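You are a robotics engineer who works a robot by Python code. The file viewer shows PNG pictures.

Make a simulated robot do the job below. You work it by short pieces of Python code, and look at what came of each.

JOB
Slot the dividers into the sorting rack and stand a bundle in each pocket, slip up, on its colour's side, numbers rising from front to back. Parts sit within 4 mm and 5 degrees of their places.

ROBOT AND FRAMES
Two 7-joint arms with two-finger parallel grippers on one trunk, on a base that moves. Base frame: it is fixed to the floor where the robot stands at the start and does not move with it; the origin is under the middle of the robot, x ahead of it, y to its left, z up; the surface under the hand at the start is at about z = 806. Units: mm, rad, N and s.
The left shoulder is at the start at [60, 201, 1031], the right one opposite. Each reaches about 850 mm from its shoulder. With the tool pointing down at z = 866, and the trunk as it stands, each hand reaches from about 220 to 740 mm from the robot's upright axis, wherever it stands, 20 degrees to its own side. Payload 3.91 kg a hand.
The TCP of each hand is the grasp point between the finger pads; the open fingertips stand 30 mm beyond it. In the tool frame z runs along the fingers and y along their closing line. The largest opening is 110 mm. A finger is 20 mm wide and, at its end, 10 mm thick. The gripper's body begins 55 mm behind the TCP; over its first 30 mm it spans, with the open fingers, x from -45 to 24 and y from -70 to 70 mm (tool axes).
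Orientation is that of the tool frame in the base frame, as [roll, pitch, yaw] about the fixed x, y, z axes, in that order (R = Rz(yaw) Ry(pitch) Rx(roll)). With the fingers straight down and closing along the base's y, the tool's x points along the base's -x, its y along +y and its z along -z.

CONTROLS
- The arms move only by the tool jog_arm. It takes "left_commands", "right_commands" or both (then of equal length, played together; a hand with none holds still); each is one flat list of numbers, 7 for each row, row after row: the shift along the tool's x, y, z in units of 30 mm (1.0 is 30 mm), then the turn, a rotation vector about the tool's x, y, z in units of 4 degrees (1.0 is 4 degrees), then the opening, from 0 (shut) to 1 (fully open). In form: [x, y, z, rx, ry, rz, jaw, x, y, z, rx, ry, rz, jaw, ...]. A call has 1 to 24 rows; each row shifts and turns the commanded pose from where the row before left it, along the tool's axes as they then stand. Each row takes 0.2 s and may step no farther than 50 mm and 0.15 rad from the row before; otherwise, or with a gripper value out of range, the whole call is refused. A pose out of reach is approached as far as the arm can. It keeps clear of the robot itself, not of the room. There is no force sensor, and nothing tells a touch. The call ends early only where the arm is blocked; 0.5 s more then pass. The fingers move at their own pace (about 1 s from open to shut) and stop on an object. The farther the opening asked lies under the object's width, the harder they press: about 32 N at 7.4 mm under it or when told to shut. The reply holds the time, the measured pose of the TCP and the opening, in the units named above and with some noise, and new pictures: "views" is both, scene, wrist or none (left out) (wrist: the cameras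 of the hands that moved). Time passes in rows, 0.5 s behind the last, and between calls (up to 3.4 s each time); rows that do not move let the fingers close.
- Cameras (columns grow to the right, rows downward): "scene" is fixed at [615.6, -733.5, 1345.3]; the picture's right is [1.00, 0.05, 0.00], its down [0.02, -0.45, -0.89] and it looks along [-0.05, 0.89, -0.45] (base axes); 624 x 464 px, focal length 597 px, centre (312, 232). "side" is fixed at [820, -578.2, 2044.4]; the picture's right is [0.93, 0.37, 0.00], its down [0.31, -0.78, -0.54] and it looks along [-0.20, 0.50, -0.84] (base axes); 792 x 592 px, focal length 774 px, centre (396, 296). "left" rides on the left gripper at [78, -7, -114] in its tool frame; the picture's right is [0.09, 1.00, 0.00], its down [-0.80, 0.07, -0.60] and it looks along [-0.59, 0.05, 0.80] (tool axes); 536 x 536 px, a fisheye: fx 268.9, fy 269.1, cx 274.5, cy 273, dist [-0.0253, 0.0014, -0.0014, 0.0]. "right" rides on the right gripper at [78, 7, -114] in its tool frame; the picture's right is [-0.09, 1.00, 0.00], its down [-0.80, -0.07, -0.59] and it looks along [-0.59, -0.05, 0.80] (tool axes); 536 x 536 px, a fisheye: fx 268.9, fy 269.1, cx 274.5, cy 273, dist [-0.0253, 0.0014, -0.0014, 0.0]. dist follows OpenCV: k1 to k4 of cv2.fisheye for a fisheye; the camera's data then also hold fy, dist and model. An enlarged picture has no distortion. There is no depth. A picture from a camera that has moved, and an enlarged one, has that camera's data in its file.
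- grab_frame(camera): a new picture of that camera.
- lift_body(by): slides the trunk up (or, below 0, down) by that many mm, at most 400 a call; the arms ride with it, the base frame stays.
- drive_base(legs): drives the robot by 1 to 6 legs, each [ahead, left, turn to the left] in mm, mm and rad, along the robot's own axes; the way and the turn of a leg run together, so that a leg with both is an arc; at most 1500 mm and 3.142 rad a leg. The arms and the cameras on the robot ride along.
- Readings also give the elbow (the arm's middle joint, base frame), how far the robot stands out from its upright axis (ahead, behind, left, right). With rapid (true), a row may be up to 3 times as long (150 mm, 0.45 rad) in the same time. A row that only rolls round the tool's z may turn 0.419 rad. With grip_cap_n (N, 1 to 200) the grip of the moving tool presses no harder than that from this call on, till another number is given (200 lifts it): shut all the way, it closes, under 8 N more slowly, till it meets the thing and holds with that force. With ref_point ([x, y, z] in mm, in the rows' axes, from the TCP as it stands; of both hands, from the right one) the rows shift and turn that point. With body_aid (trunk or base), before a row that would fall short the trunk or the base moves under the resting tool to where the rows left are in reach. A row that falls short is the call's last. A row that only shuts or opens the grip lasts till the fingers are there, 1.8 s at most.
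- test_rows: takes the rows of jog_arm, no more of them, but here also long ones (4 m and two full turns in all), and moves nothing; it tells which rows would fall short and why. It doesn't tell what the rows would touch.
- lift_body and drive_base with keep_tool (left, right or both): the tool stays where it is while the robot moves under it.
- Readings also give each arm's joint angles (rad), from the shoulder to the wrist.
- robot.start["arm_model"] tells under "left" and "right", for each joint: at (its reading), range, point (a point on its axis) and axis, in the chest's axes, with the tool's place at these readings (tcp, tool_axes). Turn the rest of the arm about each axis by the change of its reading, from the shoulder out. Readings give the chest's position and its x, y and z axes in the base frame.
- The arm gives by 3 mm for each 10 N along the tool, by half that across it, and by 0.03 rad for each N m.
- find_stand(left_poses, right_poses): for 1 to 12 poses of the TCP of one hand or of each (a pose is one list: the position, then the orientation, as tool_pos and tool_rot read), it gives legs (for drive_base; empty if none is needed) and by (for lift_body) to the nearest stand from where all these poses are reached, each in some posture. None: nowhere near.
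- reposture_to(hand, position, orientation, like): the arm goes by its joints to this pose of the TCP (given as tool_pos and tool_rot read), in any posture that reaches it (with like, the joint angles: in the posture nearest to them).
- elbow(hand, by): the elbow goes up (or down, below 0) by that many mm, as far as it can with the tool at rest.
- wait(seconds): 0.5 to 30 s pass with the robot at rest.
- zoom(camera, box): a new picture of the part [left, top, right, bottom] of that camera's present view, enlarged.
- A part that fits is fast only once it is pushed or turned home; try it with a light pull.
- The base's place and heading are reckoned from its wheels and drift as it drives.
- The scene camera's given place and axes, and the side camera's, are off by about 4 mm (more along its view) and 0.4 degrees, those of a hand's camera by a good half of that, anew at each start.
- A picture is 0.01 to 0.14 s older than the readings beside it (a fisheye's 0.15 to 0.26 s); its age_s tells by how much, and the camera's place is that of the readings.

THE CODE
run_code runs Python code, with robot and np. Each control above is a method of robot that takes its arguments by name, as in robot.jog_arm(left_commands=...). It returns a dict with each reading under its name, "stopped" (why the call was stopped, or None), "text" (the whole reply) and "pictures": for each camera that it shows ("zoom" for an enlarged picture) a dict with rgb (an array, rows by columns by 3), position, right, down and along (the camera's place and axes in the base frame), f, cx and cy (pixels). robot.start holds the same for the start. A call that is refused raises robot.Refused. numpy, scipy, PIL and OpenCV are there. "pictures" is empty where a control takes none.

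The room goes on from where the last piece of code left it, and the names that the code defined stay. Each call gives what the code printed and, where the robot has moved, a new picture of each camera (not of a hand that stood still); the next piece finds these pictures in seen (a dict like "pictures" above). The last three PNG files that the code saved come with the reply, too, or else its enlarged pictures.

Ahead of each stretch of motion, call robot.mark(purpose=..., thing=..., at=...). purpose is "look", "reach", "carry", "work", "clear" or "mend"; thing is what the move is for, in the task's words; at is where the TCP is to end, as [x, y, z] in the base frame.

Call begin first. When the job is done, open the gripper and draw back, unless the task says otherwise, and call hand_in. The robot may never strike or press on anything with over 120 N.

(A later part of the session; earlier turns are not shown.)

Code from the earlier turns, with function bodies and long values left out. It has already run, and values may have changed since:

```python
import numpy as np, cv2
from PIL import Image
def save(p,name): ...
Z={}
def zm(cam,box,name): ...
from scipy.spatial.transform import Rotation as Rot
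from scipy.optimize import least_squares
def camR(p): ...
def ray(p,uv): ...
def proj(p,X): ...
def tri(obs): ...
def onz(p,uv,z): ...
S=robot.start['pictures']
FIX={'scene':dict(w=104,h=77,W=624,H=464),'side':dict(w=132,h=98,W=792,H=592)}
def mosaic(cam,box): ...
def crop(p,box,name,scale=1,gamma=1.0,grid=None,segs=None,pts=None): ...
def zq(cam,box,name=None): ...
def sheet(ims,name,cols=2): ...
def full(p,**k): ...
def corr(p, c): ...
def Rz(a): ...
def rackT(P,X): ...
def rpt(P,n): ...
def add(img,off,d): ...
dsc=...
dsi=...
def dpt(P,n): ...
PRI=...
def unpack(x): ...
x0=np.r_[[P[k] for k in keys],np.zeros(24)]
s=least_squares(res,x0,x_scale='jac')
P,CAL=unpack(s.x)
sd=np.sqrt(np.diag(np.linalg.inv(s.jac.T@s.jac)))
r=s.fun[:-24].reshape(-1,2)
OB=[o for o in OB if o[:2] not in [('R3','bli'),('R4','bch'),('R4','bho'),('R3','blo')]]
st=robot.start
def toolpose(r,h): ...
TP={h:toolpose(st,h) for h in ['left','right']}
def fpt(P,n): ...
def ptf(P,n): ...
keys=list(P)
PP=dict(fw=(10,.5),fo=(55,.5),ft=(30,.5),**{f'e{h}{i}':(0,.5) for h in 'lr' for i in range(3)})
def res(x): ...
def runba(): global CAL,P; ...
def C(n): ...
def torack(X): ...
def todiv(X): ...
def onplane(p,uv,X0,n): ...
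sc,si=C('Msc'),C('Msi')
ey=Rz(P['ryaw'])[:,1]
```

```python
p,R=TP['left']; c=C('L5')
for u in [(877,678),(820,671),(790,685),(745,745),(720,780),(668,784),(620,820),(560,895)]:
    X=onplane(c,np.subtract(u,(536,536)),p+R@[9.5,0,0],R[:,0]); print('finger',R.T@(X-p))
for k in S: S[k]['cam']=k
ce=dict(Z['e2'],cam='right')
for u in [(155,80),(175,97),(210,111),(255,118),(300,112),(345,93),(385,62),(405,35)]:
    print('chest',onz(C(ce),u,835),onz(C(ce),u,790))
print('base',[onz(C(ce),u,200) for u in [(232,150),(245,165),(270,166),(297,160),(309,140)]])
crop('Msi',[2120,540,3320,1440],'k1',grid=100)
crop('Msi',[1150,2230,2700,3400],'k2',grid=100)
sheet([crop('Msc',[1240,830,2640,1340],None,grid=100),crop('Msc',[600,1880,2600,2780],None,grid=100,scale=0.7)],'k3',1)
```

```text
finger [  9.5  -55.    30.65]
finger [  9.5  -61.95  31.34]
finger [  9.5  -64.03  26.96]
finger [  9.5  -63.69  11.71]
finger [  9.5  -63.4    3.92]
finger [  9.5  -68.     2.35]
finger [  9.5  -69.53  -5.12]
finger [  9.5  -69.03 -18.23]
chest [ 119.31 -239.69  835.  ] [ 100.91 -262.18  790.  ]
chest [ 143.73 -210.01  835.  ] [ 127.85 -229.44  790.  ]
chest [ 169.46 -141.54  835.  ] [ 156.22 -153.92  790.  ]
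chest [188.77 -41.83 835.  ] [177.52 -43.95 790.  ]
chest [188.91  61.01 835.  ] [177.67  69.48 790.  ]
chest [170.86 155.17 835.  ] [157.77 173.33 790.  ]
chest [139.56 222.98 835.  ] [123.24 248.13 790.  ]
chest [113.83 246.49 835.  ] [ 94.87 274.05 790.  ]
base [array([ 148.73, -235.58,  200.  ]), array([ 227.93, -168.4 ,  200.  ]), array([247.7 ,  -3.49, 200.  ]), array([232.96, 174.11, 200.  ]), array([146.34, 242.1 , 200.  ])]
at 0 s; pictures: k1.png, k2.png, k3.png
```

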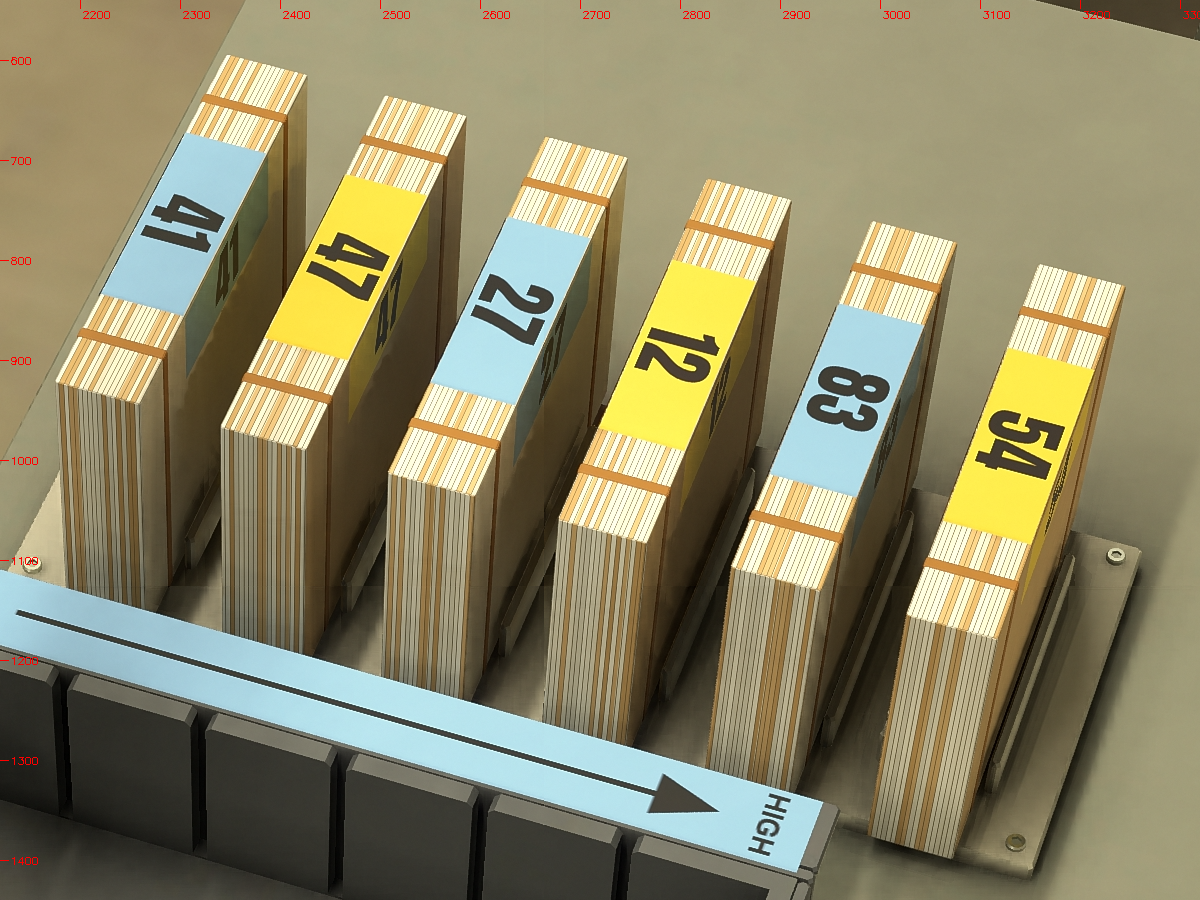

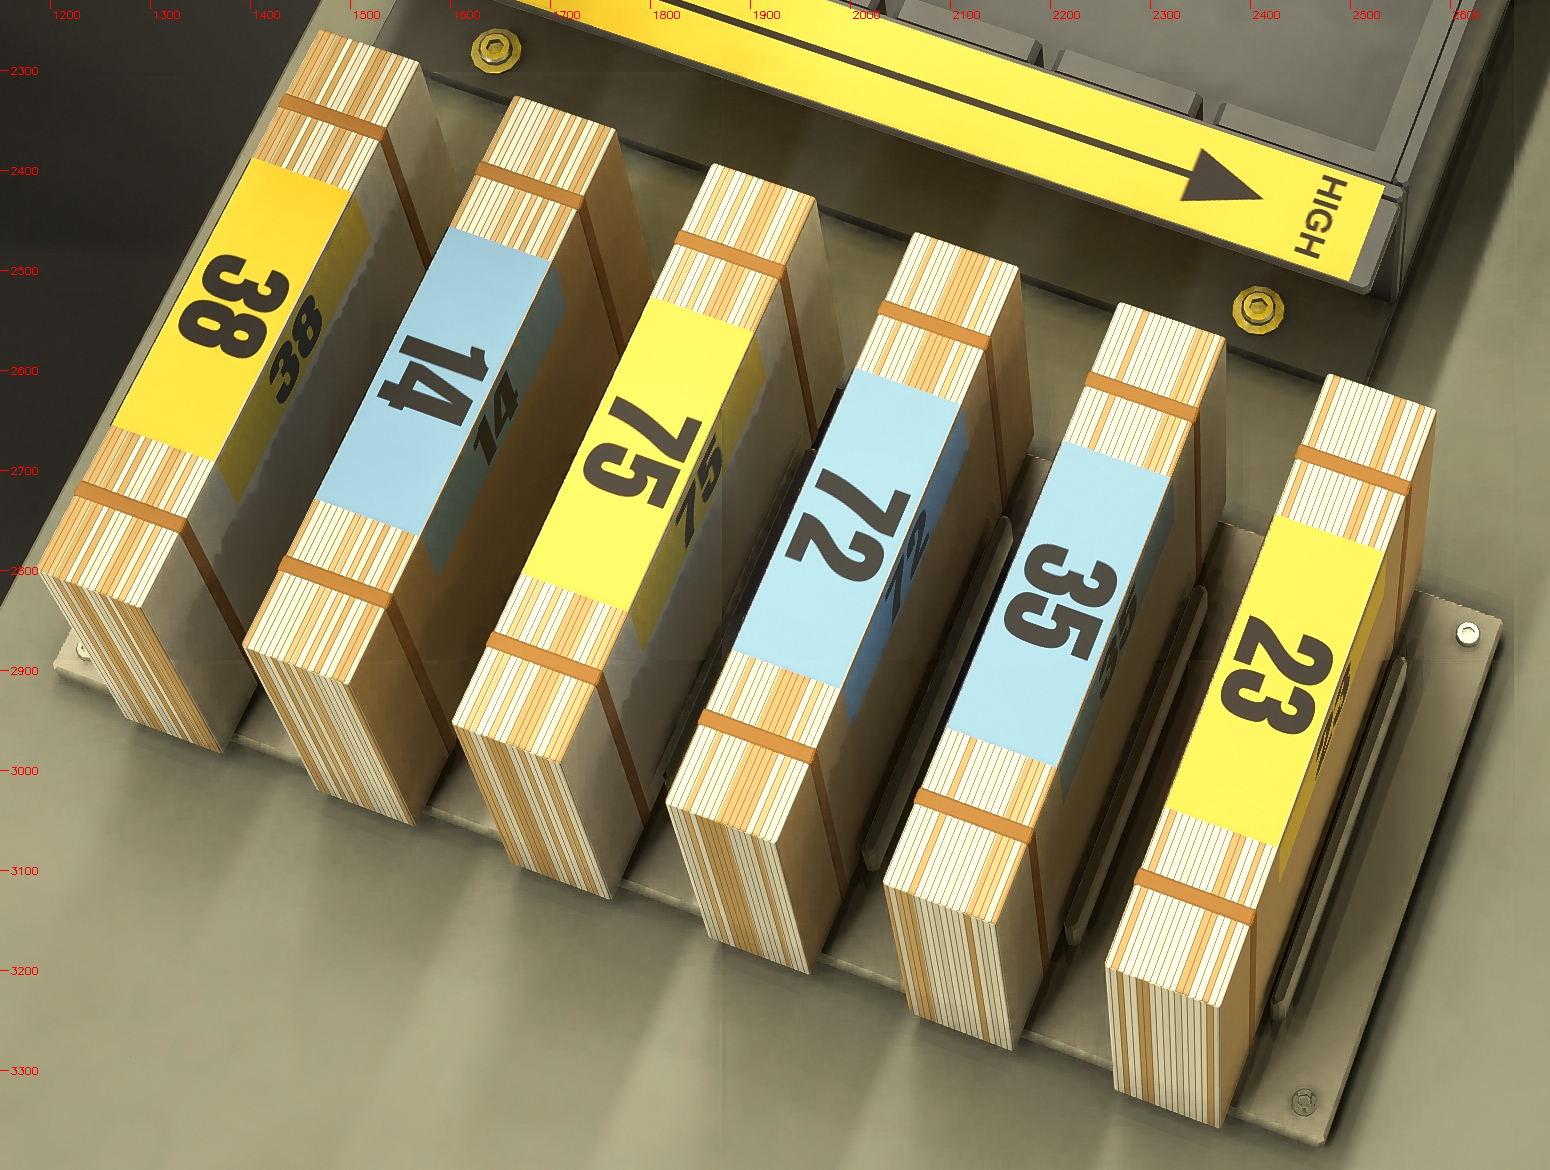

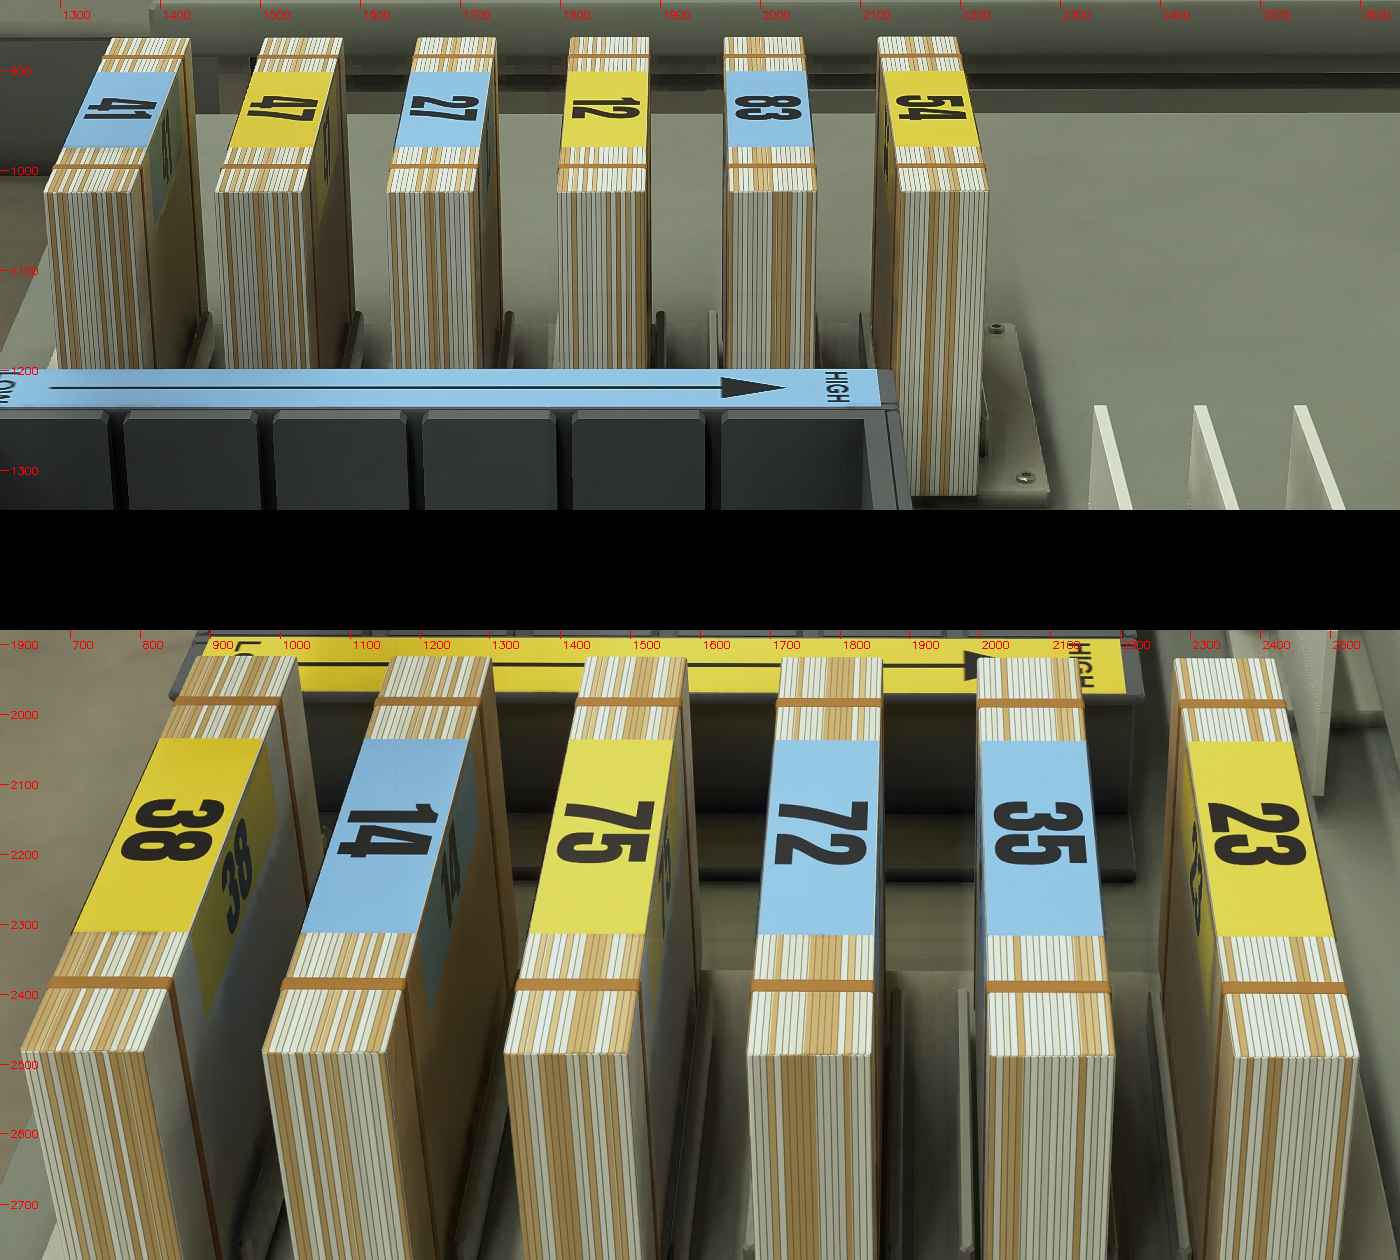

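```python
LB=['41','47','27','12','83','54']; RB=['38','14','75','72','35','23']
# corners: far-front, far-back, near-back, near-front
siL=[[(227,55),(307,75),(140,404),(56,381)],[(386,96),(467,116),(306,450),(220,426)],[(546,137),(627,157),(475,496),(388,472)],[(708,179),(791,200),(646,543),(558,519)],[(873,221),(956,242),(820,591),(731,566)],[(1039,264),(1125,286),(996,639),(906,615)]]
scL=[[(112,39),(190,39),(130,192),(44,192)],[(264,38),(342,38),(302,192),(215,192)],[(418,38),(496,38),(474,191),(387,191)],[(571,38),(649,38),(645,191),(557,191)],[(724,37),(803,37),(817,191),(729,191)],[(878,37),(956,37),(989,190),(901,190)]]
siR=[[(319,29),(418,61),(142,607),(39,570)],[(515,96),(615,128),(349,684),(243,645)],[(713,163),(815,197),(559,762),(452,722)],[(915,232),(1020,267),(775,842),(666,802)],[(1119,302),(1226,338),(995,924),(883,883)],[(1328,374),(1436,410),(1219,1006),(1105,964)]]
scR=[[(197,656),(296,656),(144,1051),(21,1051)],[(391,656),(491,657),(386,1052),(262,1052)],[(586,657),(686,657),(628,1053),(504,1053)],[(782,657),(882,658),(871,1055),(747,1054)],[(978,658),(1079,658),(1114,1056),(990,1055)],[(1174,659),(1275,659),(1358,1057),(1234,1057)]]
BUN={}
for names,a,b,oa,fb in [(LB,siL,scL,(2120,540),lambda u:np.add(u,(1240,830))),(RB,siR,scR,(1150,2230),lambda u:np.array([u[0]/.7+600,(u[1]-630)/.7+1880]))]:
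    for n,A,B in zip(names,a,b):
        T=[tri([(si,np.add(u,oa)),(sc,fb(v))]) for u,v in zip(A,B)]
        X=torack(np.array([t[0] for t in T])); BUN[n]=X.mean(0)
        d=(X[0]+X[1]-X[2]-X[3])/2
        print(n,X.mean(0),'len %.1f th %.1f yaw %.2f'%(np.linalg.norm(d),(X[1,0]+X[2,0]-X[0,0]-X[3,0])/2,np.degrees(np.arctan2(-d[0],d[1]))),'err',max(t[1].max() for t in T).round(2))
print('23 bottom',torack(onplane(si,np.add((1222,1128),(1150,2230)),rackT(P,BUN['23']+[15,0,0]),Rz(P['ryaw'])[:,0])))
AM=robot.start['arm_model']
def fk(h,q,full=False):
    m=AM[h]; R=np.eye(3); t=np.zeros(3); pts=[]
    for i in range(7):
        a=np.array(m['axis'][i]); a/=np.linalg.norm(a); p0=np.array(m['point'][i]); pts.append(R@p0+t)
        Ri=Rot.from_rotvec(a*(q[i]-m['at'][i])).as_matrix()
        t=R@(p0-Ri@p0)+t; R=R@Ri
    out=(R@np.array(m['tcp'])+t,R@np.array(m['tool_axes']).T)
    return out+(np.array(pts),) if full else out
def toolR(yaw=0,pitch=0,roll=0):
    # yaw 0: closing along y, camera at the robot's side; pitch>0: fingers lean away from the camera side
    R0=np.array([[-1,0,0],[0,1,0],[0,0,-1.]]).T
    return Rz(yaw)@Rot.from_euler('x',roll).as_matrix()@Rot.from_euler('y',-pitch).as_matrix()@R0
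print(toolR(0,.5))
def rpy(R): return Rot.from_matrix(R).as_euler('xyz').tolist()
def ik(h,p,R,base,zc,q0=None):
    Rb=Rz(base[2]); pc=Rb.T@(np.asarray(p)-[base[0],base[1],zc]); Rc=Rb.T@R
    q0=np.array(AM[h]['at']) if q0 is None else q0; lo,hi=np.array(AM[h]['range']).T
    def f(q):
        a,b=fk(h,q); return np.r_[a-pc,300*Rot.from_matrix(b@Rc.T).as_rotvec(),0.5*(q-q0)]
    s=least_squares(f,np.clip(q0,lo+.01,hi-.01),bounds=(lo,hi)); return s.x,np.linalg.norm(s.fun[:6])
def divT(X): return np.asarray(X,float)@Rz(P['dyaw']).T+np.array([P['dx'],P['dy'],P['dz']])
ry=P['ryaw']; D=np.radians
for base,zc in [((110,70,0),1031),((110,70,0),1100)]:
  print(base,zc)
  for nm,h,tip,R in [('d5',"left",divT((80,0,8)),toolR(ry,D(32))),('d5up',"left",divT((80,0,118)),toolR(ry,D(32))),('o',"left",divT((16,0,4)),toolR(ry,D(18))),('oup',"left",divT((16,0,114)),toolR(ry,D(18))),
                   ('o in -',"left",rackT(P,(0,0,4)),toolR(ry-np.pi/2,D(18))),('o in +',"left",rackT(P,(0,0,4)),toolR(ry+np.pi/2,D(18))),('s+2',"left",rackT(P,(96,0,8)),toolR(ry,D(32))),('s-2',"left",rackT(P,(-96,0,8)),toolR(ry,D(5))),('s-2 25',"left",rackT(P,(-96,0,8)),toolR(ry,D(25))),
                   ('54 -',"left",rackT(P,BUN['54']+[0,0,-20]),toolR(ry-np.pi/2)),('54 +',"left",rackT(P,BUN['54']+[0,0,-20]),toolR(ry+np.pi/2)),('y0 -',"left",rackT(P,(-122,-88,15)),toolR(ry-np.pi/2)),('y0 +',"left",rackT(P,(-122,-88,15)),toolR(ry+np.pi/2)),
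                   ('b4 -',"right",rackT(P,(72,88,125)),toolR(ry-np.pi/2)),('b4 +',"right",rackT(P,(72,88,125)),toolR(ry+np.pi/2)),('23 +',"right",rackT(P,BUN['23']+[0,0,90]),toolR(ry+np.pi/2)),('38 +',"right",rackT(P,BUN['38']+[0,0,-20]),toolR(ry+np.pi/2))]:
    q,e=ik(h,tip-30*R[:,2],R,base,zc); print(nm,q,round(e,1))
```

```text
41 [-113.97  340.45   45.48] len 161.5 th 29.2 yaw 0.04 err 0.25
47 [-56.34 340.22  45.64] len 161.7 th 29.3 yaw 0.01 err 0.44
27 [  1.39 340.    45.86] len 162.1 th 29.2 yaw 0.06 err 0.22
12 [ 58.87 339.88  45.78] len 162.0 th 29.3 yaw -0.03 err 0.15
83 [116.48 339.79  45.91] len 161.7 th 29.3 yaw -0.02 err 0.26
54 [174.05 339.41  46.12] len 162.3 th 29.3 yaw -0.04 err 0.09
38 [-114.11 -340.01   45.45] len 161.3 th 29.1 yaw 0.14 err 0.26
14 [ -56.51 -340.01   45.48] len 161.4 th 29.3 yaw 0.05 err 0.26
75 [   1.05 -340.08   45.57] len 161.4 th 29.4 yaw 0.00 err 0.33
72 [  58.82 -340.14   45.55] len 161.5 th 29.3 yaw -0.04 err 0.31
35 [ 116.39 -340.4    45.8 ] len 161.4 th 29.4 yaw -0.06 err 0.23
23 [ 173.91 -340.31   45.56] len 161.1 th 29.3 yaw -0.06 err 0.25
23 bottom [ 188.91 -420.73  -67.54]
[[-0.88  0.    0.48]
 [ 0.    1.    0.  ]
 [-0.48  0.   -0.88]]
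(110, 70, 0) 1031
d5 [-0.28  1.22 -0.08  0.73 -0.55  0.78  0.51] 0.0
d5up [-0.32  1.15 -0.03  0.54 -0.51  1.05  0.41] 0.0
o [-0.27  1.15 -0.02  0.81 -0.48  1.01  0.47] 0.0
oup [-0.33  1.09  0.01  0.6  -0.45  1.28  0.4 ] 0.0
o in - [ 0.15  0.57  0.54  2.02 -0.51  0.69 -0.81] 0.0
o in + [-0.97  0.82 -0.49  1.79 -0.23  1.    2.32] 0.0
s+2 [-0.33  0.64  0.18  2.03 -1.5   0.64  1.72] 0.0
s-2 [-0.63  0.43  0.05  2.26 -0.56  0.69  1.17] 0.0
s-2 25 [-0.64  0.43  0.27  2.46 -1.28  0.71  2.03] 0.0
54 - [ 0.44  0.72  0.27  1.16 -0.55  1.24 -1.61] 0.0
54 + [ 0.12  0.73 -0.3   1.16 -0.14  1.16  1.31] 0.0
y0 - [-0.51  0.64  0.46  2.06 -0.63  0.9  -0.12] 0.0
y0 + [-1.23  0.64 -0.44  2.06  0.04  0.76  2.41] 0.0
b4 - [-0.94  0.98 -0.35  1.02  0.03  1.4   2.23] 0.0
b4 + [-0.66  0.97  0.24  1.02 -0.43  1.45 -0.67] 0.0
23 + [ 0.06  0.67  0.11  1.03 -0.42  1.47 -1.53] 0.0
38 + [-0.29  0.02 -0.5   2.3  -0.47  0.81 -1.49] 0.0
(110, 70, 0) 1100
d5 [-0.25  1.32 -0.11  0.74 -0.56  0.66  0.56] 0.0
d5up [-0.29  1.18 -0.06  0.68 -0.54  0.87  0.48] 0.0
o [-0.24  1.25 -0.04  0.84 -0.49  0.88  0.5 ] 0.0
oup [-0.29  1.11 -0.01  0.75 -0.47  1.1   0.45] 0.0
o in - [ 0.17  0.75  0.47  2.04 -0.75  0.53 -0.67] 0.0
o in + [-1.02  1.03 -0.63  1.81 -0.02  0.8   2.18] 0.0
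s+2 [-0.02  0.89  0.48  2.04 -1.89  0.85  1.95] 0.0
s-2 [-0.89  0.68 -0.33  2.3  -0.4   0.35  1.02] 0.0
s-2 25 [-0.21  0.87  0.64  2.5  -1.8   1.04  2.44] 0.0
54 - [ 0.49  0.82  0.28  1.21 -0.61  1.1  -1.57] 0.0
54 + [ 0.16  0.83 -0.32  1.21 -0.11  1.01  1.29] 0.0
y0 - [-0.52  0.82  0.37  2.1  -0.82  0.71  0.03] 0.0
y0 + [-1.29  0.87 -0.55  2.1   0.36  0.55  2.12] 0.0
b4 - [-0.94  1.04 -0.38  1.15  0.07  1.22  2.21] 0.0
b4 + [-0.61  1.02  0.25  1.15 -0.48  1.28 -0.62] 0.0
23 + [ 0.13  0.72  0.14  1.16 -0.46  1.29 -1.49] 0.0
38 + [ 0.17  0.23 -0.15  2.36 -0.62  0.53 -1.38] 0.0
at 0 s; pictures: none, as the robot has not moved
```

```python
Ro=toolR(ry,D(18)); po=divT((16,0,5))-30*Ro[:,2]
robot.mark(purpose='reach',thing='long orange divider',at=po.tolist())
r=robot.drive_base(legs=[[110,70,0]])
print(r['text'])
LOG=[('start',robot.start),('drive',r)]
```

```text
time: 1.6
left_tool_pos: [484.3, 315.9, 1162.1]
left_tool_rot: [-3.14, -0.003, 3.137]
left_opening: 110.1
left_joint angles: [-0.168, 0.021, 0.066, 1.569, -0.342, 1.632, 0.227]
left_elbow: [176.6, 387.9, 1347.6]
right_tool_pos: [488.1, 41.4, 1155.8]
right_tool_rot: [-3.141, -0.004, 3.137]
right_opening: 110.1
right_joint angles: [-0.773, 0.344, -0.073, 1.443, -0.241, 1.587, 0.726]
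right_elbow: [253.8, -167.7, 1357.3]
trunk travel left (down, up): [-475.0, 115.0]
robot x, y, heading: [108.8, 70.8, 0.003]
stands out: [430.0, 287.0, 386.0, 309.0]
chest position: [112.0, 69.2, 1030.3]
chest axes: [[1.0, -0.0032, -0.0016], [0.0032, 1.0, -0.0007], [0.0016, 0.0007, 1.0]]
at 2 s; pictures: scene, right, left, side
```

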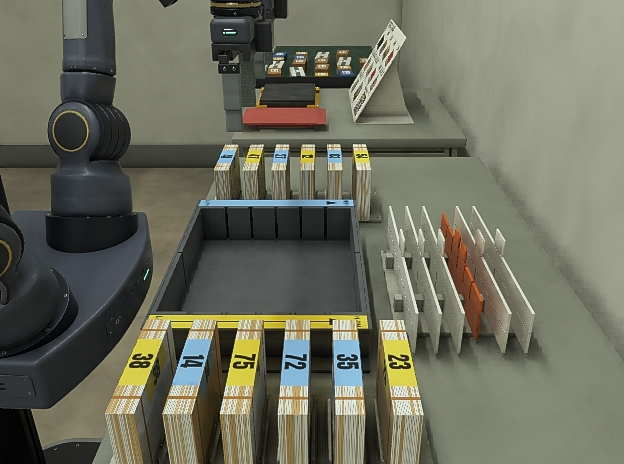

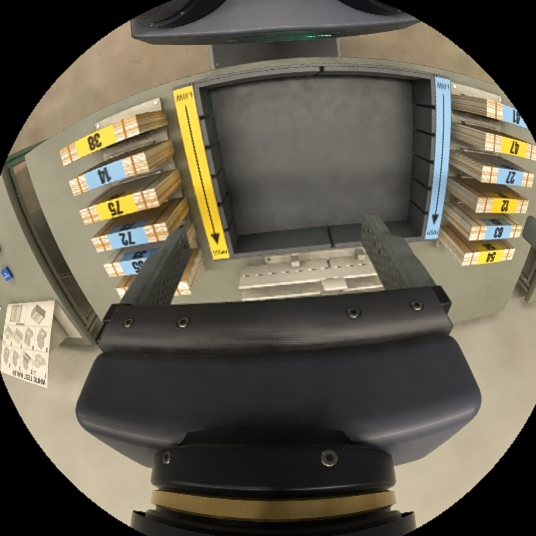

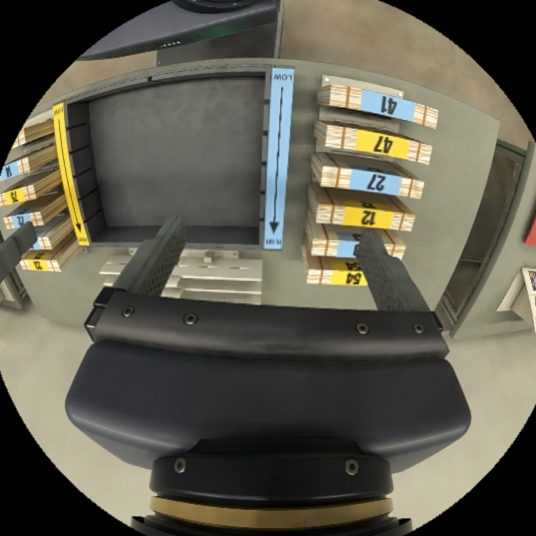

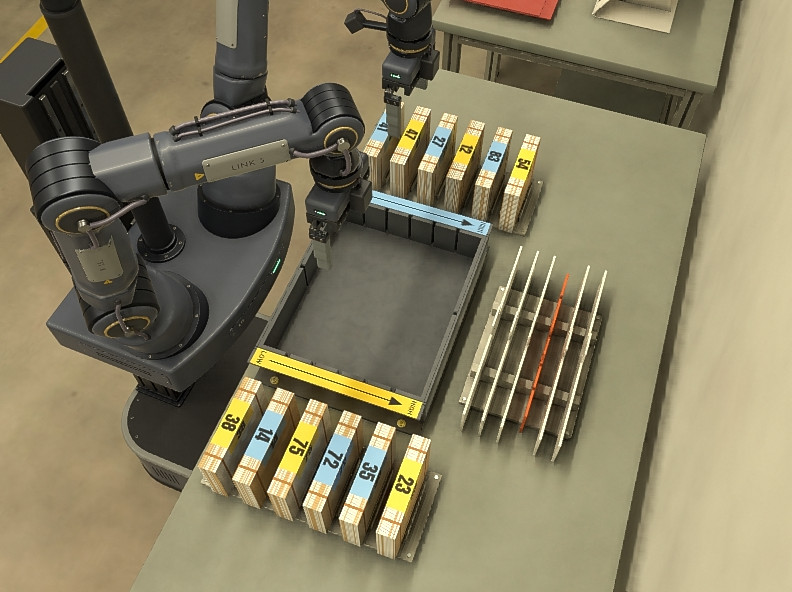

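```python
from scipy.ndimage import map_coordinates, gaussian_filter1d
def chan(p,kind):
    key='_'+kind
    if key not in p:
        im=p['rgb'].astype(float); R_,G_,B_=im[...,0],im[...,1],im[...,2]
        p[key]={'y':(R_+G_)/2-B_,'b':B_-R_,'o':R_-(G_+B_)/2,'l':im.mean(2)}[kind]
    return p[key]
def edges(p,pc,A,B,inside,kind,w,n=12,thr=4,sign=1,t0=.08):
    # search an edge along the projected segment AB; 'inside' is a 3D point on the side where the channel is high
    out=[]; im=chan(p,kind); H,W=im.shape
    for t in np.linspace(t0,1-t0,n):
        X=A+(B-A)*t
        if np.dot(X-pc['position'],pc['along'])<20: continue
        u=proj(pc,X); tv=proj(pc,X+(B-A)*1e-3)-u; tv/=np.linalg.norm(tv); nv=np.array([-tv[1],tv[0]])
        if np.dot(proj(pc,X+inside*0.1)-u,nv)<0: nv=-nv
        s_=np.arange(-w-3,w+3.01,.5)
        pts=u+s_[:,None,None]*nv+np.arange(-3,3.1,1)[None,:,None]*tv
        if pts[...,0].min()<2 or pts[...,1].min()<2 or pts[...,0].max()>W-2 or pts[...,1].max()>H-2: continue
        pr=map_coordinates(im,[pts[...,1]-.5,pts[...,0]-.5],order=1).mean(1)
        g=gaussian_filter1d(pr,2,order=1)*2
        g=np.abs(g) if sign==0 else g*sign
        g[:6]=0; g[-6:]=0; k=int(np.argmax(g))
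        if g[k]<thr or k<=6 or k>=len(g)-7: continue
        dk=0.5*(g[k-1]-g[k+1])/(g[k-1]-2*g[k]+g[k+1])
        out.append((t,u+(s_[k]+dk*.5)*nv,nv))
    return out
def labelsegs(P):
    L=[]
    for s_ in 'by':
        g=lambda k:rpt(P,s_+k); cen=(g('lo')+g('hi'))/2
        for a,b,n in [('lo','ho',30),('li','hi',30),('lo','li',6),('ho','hi',6)]:
            A,B=g(a),g(b); v=cen-(A+B)/2; L.append((A,B,v/np.linalg.norm(v),s_,n))
    return L
def tiles(cam,pf,X,half=42):
    out=[]; H,W=pf['rgb'].shape[:2]
    for x in X:
        u=proj(C(pf),x)
        if np.hypot(u[0]-274,u[1]-273)>262 or not(8<u[0]<528 and 8<u[1]<528): continue
        hh=half if np.hypot(u[0]-274,u[1]-273)<170 else half*.75
        cu=np.clip(u,hh,W-hh)
        try: out.append(zq(cam,[cu[0]-hh,cu[1]-hh,cu[0]+hh,cu[1]+hh]))
        except robot.Refused as e: print('zoom refused',e)
    return out
def moved(p,d,about):
    q=dict(p); R=Rot.from_rotvec(d[3:]).as_matrix()
    q['position']=about+R@(np.array(p['position'])-about)+d[:3]; q['right'],q['down'],q['along']=(R@camR(p)).T
    return q
def locate(h,d0=None,verbose=True,ws=(25,8,4)):
    pf=robot.grab_frame(camera=h)['pictures'][h]; pf['cam']=h
    T=tiles(h,pf,[rackT(P,(x,y,0)) for x in(-125,0,125) for y in(-199,199)])
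    c0=np.array(C(pf)['position']); d=np.zeros(6) if d0 is None else d0.copy(); segs=labelsegs(P)
    for w in ws:
        E=[]
        for k,p in enumerate(T):
            pc=moved(C(p),d,c0)
            for A,B,ins,kind,n in segs:
                for t,u,nv in edges(p,pc,A,B,ins,kind,w,n,thr=7): E.append((k,A+(B-A)*t,u,nv))
        K=np.array([e[0] for e in E]); X=np.array([e[1] for e in E]); U=np.array([e[2] for e in E]); N=np.array([e[3] for e in E])
        Cs=[C(p) for p in T]
        def f(d):
            r=np.zeros(len(E))
            for k in range(len(T)):
                m=K==k
                if m.any(): r[m]=((proj(moved(Cs[k],d,c0),X[m])-U[m])*N[m]).sum(1)
            return np.r_[r,d/np.r_[5,5,5,.02,.02,.02]]
        s=least_squares(f,d,loss='soft_l1' if w>10 else 'cauchy',f_scale=1.,x_scale=np.r_[1,1,1,.003,.003,.003]); d=s.x
    sd=np.sqrt(np.diag(np.linalg.inv(s.jac.T@s.jac)))
    if verbose: print(h,'camera true-read: shift',d[:3],'turn mrad',d[3:]*1e3,'sd',sd[:3],sd[3:]*1e3,'n',len(E),'med',np.median(np.abs(s.fun[:-6])).round(2))
    return moved(C(pf),d,c0),pf,d
LOC=[]
for h in ['left','right']:
    ct,pf,d=locate(h); p,R=toolpose(r,h); LOC.append((h,ct,pf,p,R))
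    print(h,'mount',R.T@(pf['position']-p),(R.T@camR(pf)).T.round(4).tolist())
```

```text
left camera true-read: shift [-2.84 -0.8  -0.18] turn mrad [-2.67 -5.5  -1.13] sd [0.48 0.25 0.28] [0.58 1.07 0.41] n 158 med 0.35
left mount [  79.51   -7.44 -113.05] [[0.0881, 0.9961, 0.0004], [-0.8014, 0.0712, -0.5939], [-0.5916, 0.052, 0.8046]]
right camera true-read: shift [-5.53 -2.7   1.11] turn mrad [ 4.03 -3.13  0.72] sd [0.46 0.42 0.2 ] [0.85 1.05 0.36] n 175 med 0.3
right mount [  77.89    7.48 -113.59] [[-0.0878, 0.9961, 0.0024], [-0.8, -0.0691, -0.596], [-0.5936, -0.0542, 0.803]]
at 2 s; pictures: 097_zoom.png, 098_zoom.png, 099_zoom.png
```

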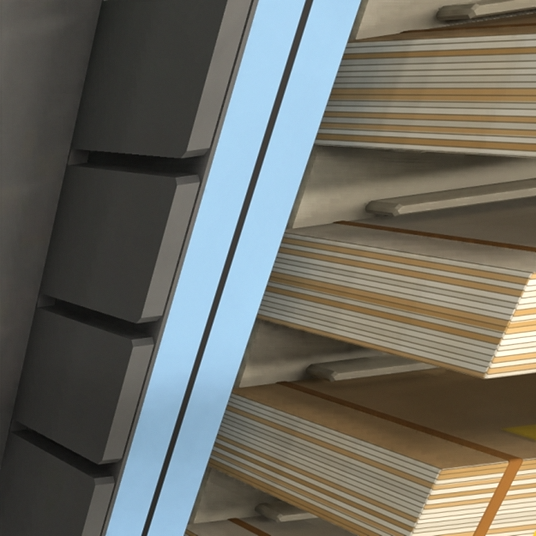

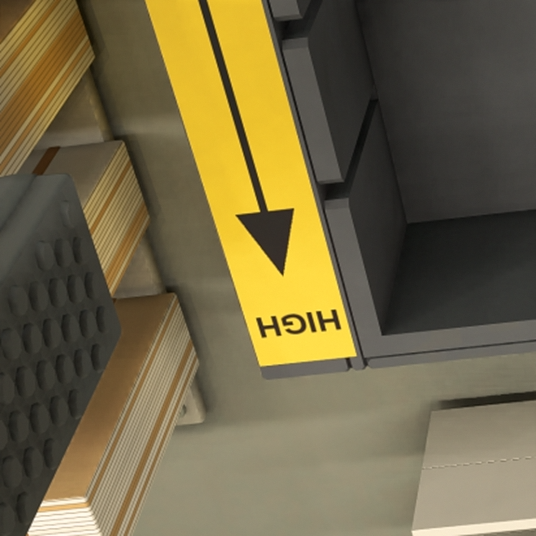

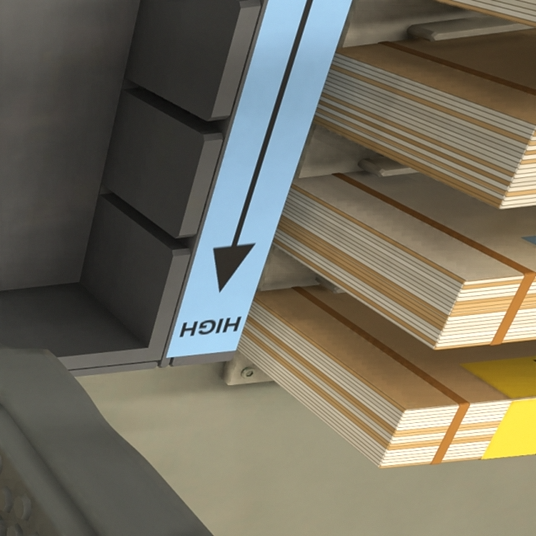

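```python
from scipy.spatial.transform import Slerp
CMD={'left':[np.array([483.2,315.9,1162.6]),toolR(0.0015,0.0015)],'right':[np.array([487.6,41.6,1155.5]),toolR(0.0,0.002)]}
JAW={'left':1.,'right':1.}
OFF={'left':np.array([-2.,-1.3,0.]),'right':np.array([-3.5,-1.5,0.5])}   # true = commanded + OFF
def W(p,R=None,jaw=None,v=46,b=0,hold=0): return dict(p=np.asarray(p,float),R=R,jaw=jaw,v=v,b=b,hold=hold)
def plan(h,wps,acc=20.,wmax=0.135,start=None):
    # waypoints in true coordinates; corners are rounded by b; returns a pose and jaw for each row
    p0,R0,j0=start or (CMD[h][0],CMD[h][1],JAW[h])
    out=[]; grp=[]
    for i,w in enumerate(wps):
        grp.append(w)
        if w['hold'] or i==len(wps)-1:
            o=_plan(h,p0,R0,j0,grp,acc,wmax); p0,R0,j0=o[-1] if o else (p0,R0,j0); out+=o
            if w['hold']:
                for j in (w['hold'] if isinstance(w['hold'],list) else [None]*w['hold']):
                    j0=j0 if j is None else j/110; out.append((p0,R0,j0))
            grp=[]
    return out
def _plan(h,p0,R0,j0,wps,acc,wmax):
    Ps=[p0];Rs=[R0];Js=[j0]
    for w in wps:
        Ps.append(w['p']-OFF[h]); Rs.append(Rs[-1] if w['R'] is None else w['R']); Js.append(Js[-1] if w['jaw'] is None else w['jaw']/110)
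    n=len(wps); L=[max(np.linalg.norm(Ps[i+1]-Ps[i]),1e-6) for i in range(n)]
    bl=[0]+[min(wps[i]['b'],L[i]*(.9 if i==0 else .5),L[i+1]*(.9 if i==n-2 else .5)) for i in range(n-1)]+[0]
    X=[];U=[];V=[]
    for i in range(n):
        a=bl[i]/L[i]; b=1-bl[i+1]/L[i]
        for t in np.linspace(a,b,200,endpoint=(i==n-1)): X.append(Ps[i]+(Ps[i+1]-Ps[i])*t);U.append(i+t);V.append(wps[i]['v'])
        if i<n-1 and bl[i+1]>0:
            c=bl[i+1]/L[i+1]; A=Ps[i]+(Ps[i+1]-Ps[i])*b; B=Ps[i+1]+(Ps[i+2]-Ps[i+1])*c
            ang=np.arccos(np.clip(np.dot(Ps[i+1]-Ps[i],Ps[i+2]-Ps[i+1])/L[i]/L[i+1],-1,1))
            vc=np.sqrt(1.6*acc*bl[i+1]/max(np.tan(ang/2),1e-3))
            for t in np.linspace(0,1,80,endpoint=False):
                X.append((1-t)**2*A+2*t*(1-t)*Ps[i+1]+t*t*B); U.append((1-t)**2*(i+b)+2*t*(1-t)*(i+1)+t*t*(i+1+c)); V.append(min(vc,max(wps[i]['v'],wps[i+1]['v'])))
    X=np.array(X);U=np.clip(np.array(U),0,n);V=np.array(V,float)
    sl=Slerp(np.arange(n+1),Rot.from_matrix(Rs)); RR=sl(U)
    dl=np.linalg.norm(np.diff(X,axis=0),axis=1); da=(RR[:-1].inv()*RR[1:]).magnitude()
    ds=np.maximum(np.maximum(dl,da*46/wmax),1e-9)
    if ds.sum()<0.02: return []
    v=V.copy(); v[0]=v[-1]=0
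    for k in range(1,len(v)): v[k]=min(v[k],np.sqrt(v[k-1]**2+2*acc*ds[k-1]))
    for k in range(len(v)-2,-1,-1): v[k]=min(v[k],np.sqrt(v[k+1]**2+2*acc*ds[k]))
    T=np.r_[0,np.cumsum(2*ds/np.maximum(v[1:]+v[:-1],1e-6))]; N=int(np.ceil(T[-1]-1e-6))
    out=[]
    for t in np.linspace(0,T[-1],N+1)[1:]:
        u=float(np.clip(np.interp(t,T,U),0,n)); out.append((np.array([np.interp(t,T,X[:,k]) for k in range(3)]),sl(u).as_matrix(),float(np.interp(u,np.arange(n+1),Js))))
    return out
def rows(h,tr):
    p,R=CMD[h]; o=[]
    for q,Q,j in tr:
        o+=list(R.T@(q-p)/30)+list(Rot.from_matrix(R.T@Q).as_rotvec()/D(4))+[float(np.clip(j,0,1))]; p,R=q,Q
    return [float(x) for x in o]
def pad(T):
    n=max(len(t) for t in T.values())
    return {h:list(t)+[t[-1]]*(n-len(t)) for h,t in T.items()},n
def test(**T):
    T,n=pad(T); r=robot.test_rows(**{h+'_commands':rows(h,t) for h,t in T.items()}); print(n,'rows:',r['text'])
def go(cap=None,**T):
    global last
    T,n=pad(T); assert n<=24,n
    kw={h+'_commands':rows(h,t) for h,t in T.items()}
    if cap: kw['grip_cap_n']=cap
    r=robot.jog_arm(**kw); last=r
    for h,t in T.items():
        CMD[h]=[t[-1][0].copy(),t[-1][1].copy()]; JAW[h]=t[-1][2]
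        p,R=toolpose(r,h)
        print(h,n,'rows; t',r['time'],'read-cmd',p-CMD[h][0],'mrad',1e3*Rot.from_matrix(R@CMD[h][1].T).as_rotvec(),'open',r[h+'_opening'],'q',np.array(r[h+'_joint angles']),'chest z',r['chest position'][2])
    if r['stopped']: print('STOPPED',r['stopped'],r['text'])
    LOG.append(('jog',r,{h:(CMD[h][0].copy(),CMD[h][1].copy()) for h in CMD}))
    return r
def tcp(tip,R): return np.asarray(tip,float)-30*R[:,2]
UP=np.array([0,0,1.])
gO=tcp(divT((18,0,5)),Ro)
tl=plan('left',[W(gO+70*UP-[10,0,0],Ro,94,b=50),W(gO+8*UP,v=25)])
RR_=toolR(ry+np.pi/2); park=np.array([375,-235,1060.])
tr=plan('right',[W(park,RR_,44)])
print(len(tl),len(tr)); test(left=tl,right=tr)
tl2,n=pad(dict(l=tl,r=tr)); print([round(np.linalg.norm(a[0]-b[0])) for a,b in zip(tl2['l'],tl2['r'])])
```

```text
13 15
15 rows: every row is in reach
[275, 278, 288, 304, 326, 352, 382, 414, 449, 485, 521, 550, 570, 581, 585]
at 2 s; pictures: scene, side
```

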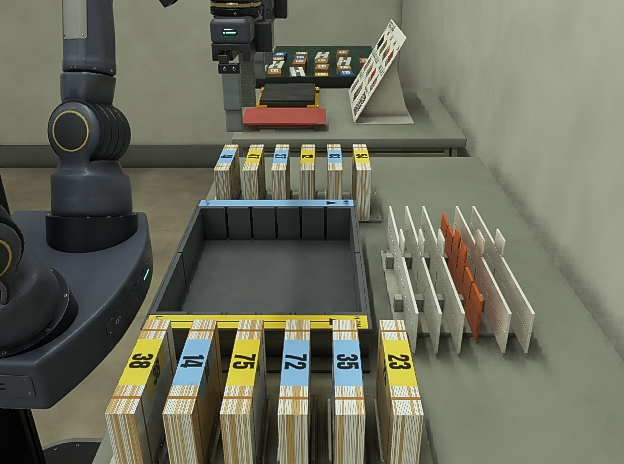

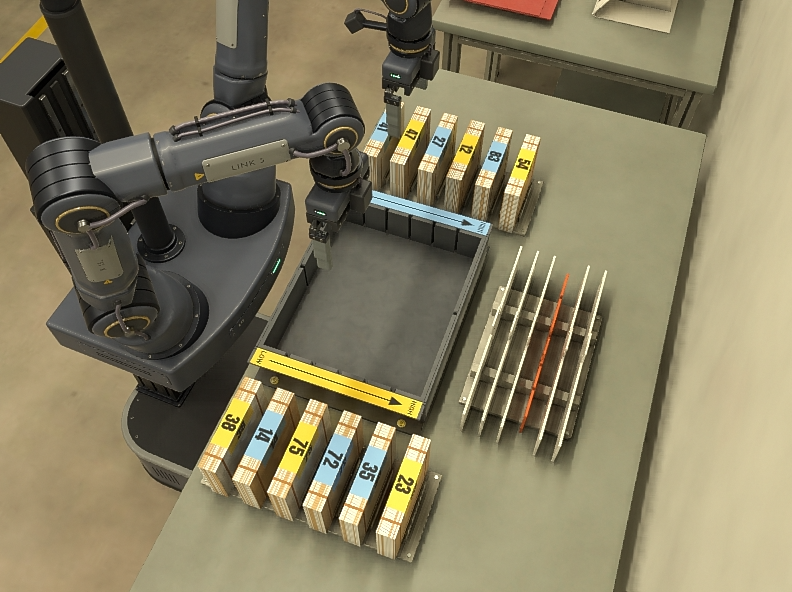

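```python
tl=plan('left',[W(gO+80*UP-[10,0,0],Ro,94,b=50),W(gO+30*UP,v=25)])
robot.mark(purpose='reach',thing='long orange divider',at=gO.tolist())
r=go(left=tl,right=tr)
```

```text
left 15 rows; t 6.1 read-cmd [-2.67  0.08  0.49] mrad [ 2.34  4.23 -2.11] open 94.0 q [-0.27  1.11  0.03  0.79 -0.51  1.08  0.46] chest z 1031.2
right 15 rows; t 6.1 read-cmd [-3.4 -1.3  2.5] mrad [-0.24  7.59 -1.71] open 43.9 q [-0.47 -0.34 -0.4   2.08 -0.48  1.43 -1.43] chest z 1031.2
at 6 s; pictures: scene, right, left, side
```

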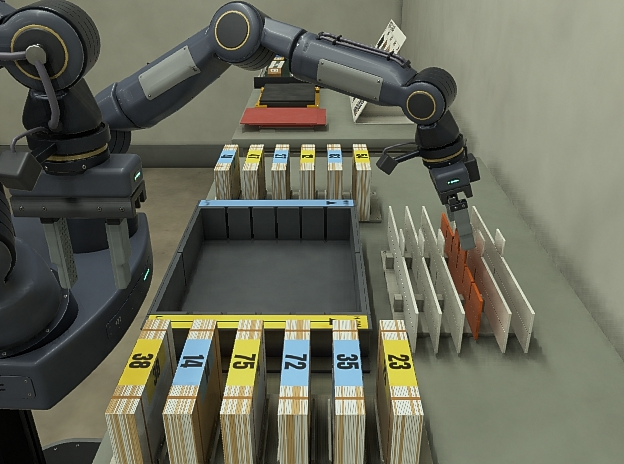

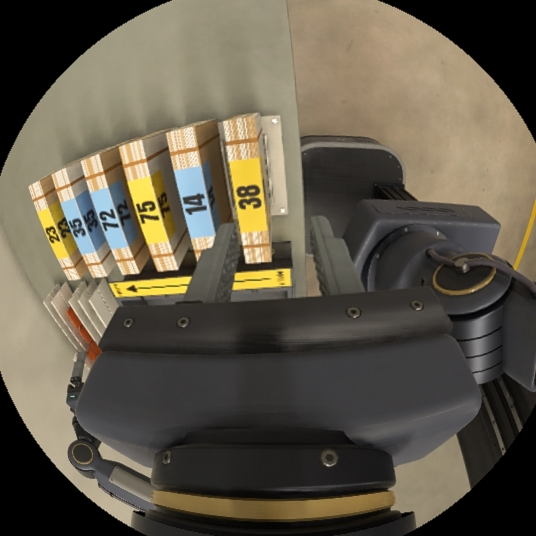

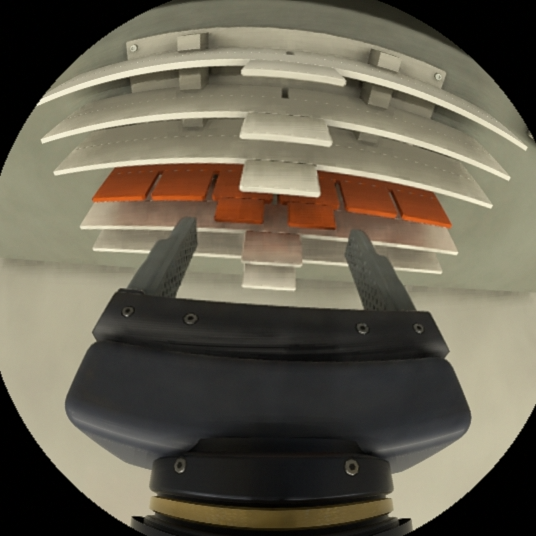

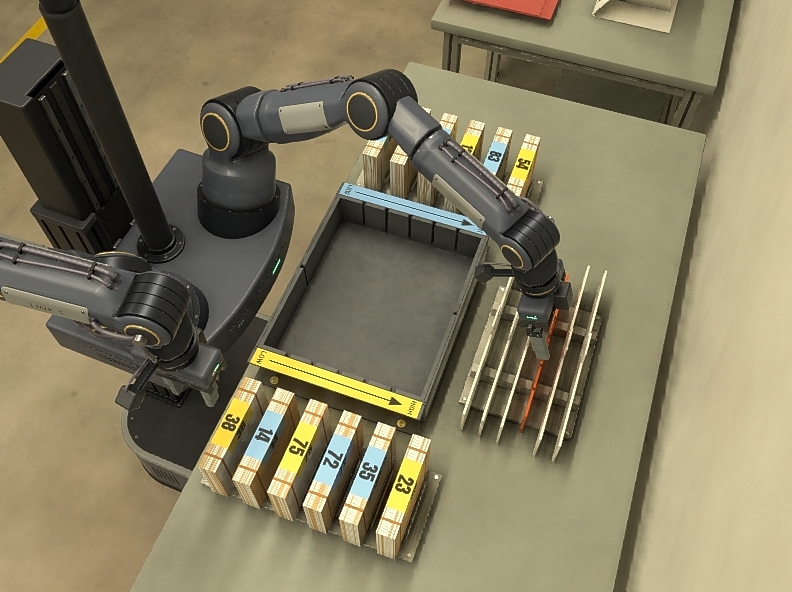

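```python
MOUNT={}
for h in TP:
    p,R=TP[h]; c=C(S[h]); e=np.array([P[f'e{h[0]}{i}'] for i in range(3)])
    MOUNT[h]=(R.T@(c['position']-p-e),R.T@camR(c)); print(h,MOUNT[h][0])
    p,R=toolpose(r,h); pf=seen[h]; print(h,'mount',R.T@(pf['position']-p),(R.T@camR(pf)).T.round(4).tolist())
def cam_from_tool(h,p,R,like):
    q=dict(like); q['position']=p+R@MOUNT[h][0]; q['right'],q['down'],q['along']=(R@MOUNT[h][1]).T; return q
def tool_from_cam(h,c):
    R=camR(c)@MOUNT[h][1].T; return np.array(c['position'])-R@MOUNT[h][0],R
def box(x0,x1,y0,y1,z0,z1):
    c=[np.array([x,y,z],float) for x in(x0,x1) for y in(y0,y1) for z in(z0,z1)]
    return [(c[i],c[j]) for i in range(8) for j in range(i+1,8) if bin(i^j).count('1')==1]
def divwire(o=False):
    if o: return box(-2,2,-150,150,-68,0)+box(-2,2,8,40,0,22)+box(-2,2,-40,-8,0,22)
    return box(-2,2,-181,181,-68,0)+box(-2,2,-22,22,0,30)
def fingwire(p,R,op):
    return [(p+R@a,p+R@b) for s_ in(1,-1) for a,b in box(-9.5,9.5,s_*op/2,s_*(op/2+9),5,30)]
def over(p,pc,segs,scale=1,gamma=.8,pts=None):
    ss=[]
    for a,b in segs:
        if min(np.dot(a-pc['position'],pc['along']),np.dot(b-pc['position'],pc['along']))<15: continue
        ua,ub=proj(pc,a),proj(pc,b)
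        if max(np.abs(ua).max(),np.abs(ub).max())<2e4: ss.append((ua,ub))
    return full(p,scale=scale,gamma=gamma,segs=ss,pts=pts)
def zat(cam,X,k=1.):
    u=proj(C(S[cam]),X); F=FIX[cam]; w,h=F['w']*k,F['h']*k
    x=np.clip(round(u[0]-w/2),0,F['W']-w); y=np.clip(round(u[1]-h/2),0,F['H']-h)
    return zq(cam,[x,y,x+w,y+h])
pf=robot.grab_frame(camera='left')['pictures']['left']; pf['cam']='left'
pt,Rt=tool_from_cam('left',C(pf)); print('tool from cam reading - cmd',pt-CMD['left'][0],1e3*Rot.from_matrix(Rt@CMD['left'][1].T).as_rotvec())
wire=[(divT(a+[(i-2.5)*32,0,0]),divT(b+[(i-2.5)*32,0,0])) for i in range(6) for a,b in divwire(i==3) if min(a[2],b[2])>=0]
fw_=fingwire(pt,Rt,94)
A=[zq('left',b) for b in([80,130,190,240],[180,150,290,260],[270,150,380,260],[380,150,490,260])]
sheet([over(p,C(p),wire+fw_) for p in A],'m1',2)
B=[zat(c,pt+25*Rt[:,2]) for c in('scene','side')]
sheet([over(p,C(p),fw_) for p in B],'m2',2)
```

```text
left [  79.14   -6.   -115.09]
left mount [  78.75   -7.38 -112.4 ] [[0.0874, 0.9962, 0.0013], [-0.801, 0.071, -0.5945], [-0.5923, 0.0509, 0.8041]]
right [  77.84    7.3  -116.62]
right mount [  77.92    7.76 -112.94] [[-0.0884, 0.9961, -0.0015], [-0.8002, -0.0719, -0.5955], [-0.5932, -0.0514, 0.8034]]
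tool from cam reading - cmd [-3.36 -0.55 -0.75] [ 3.92  4.96 -0.18]
at 6 s; pictures: m1.png, m2.png
```

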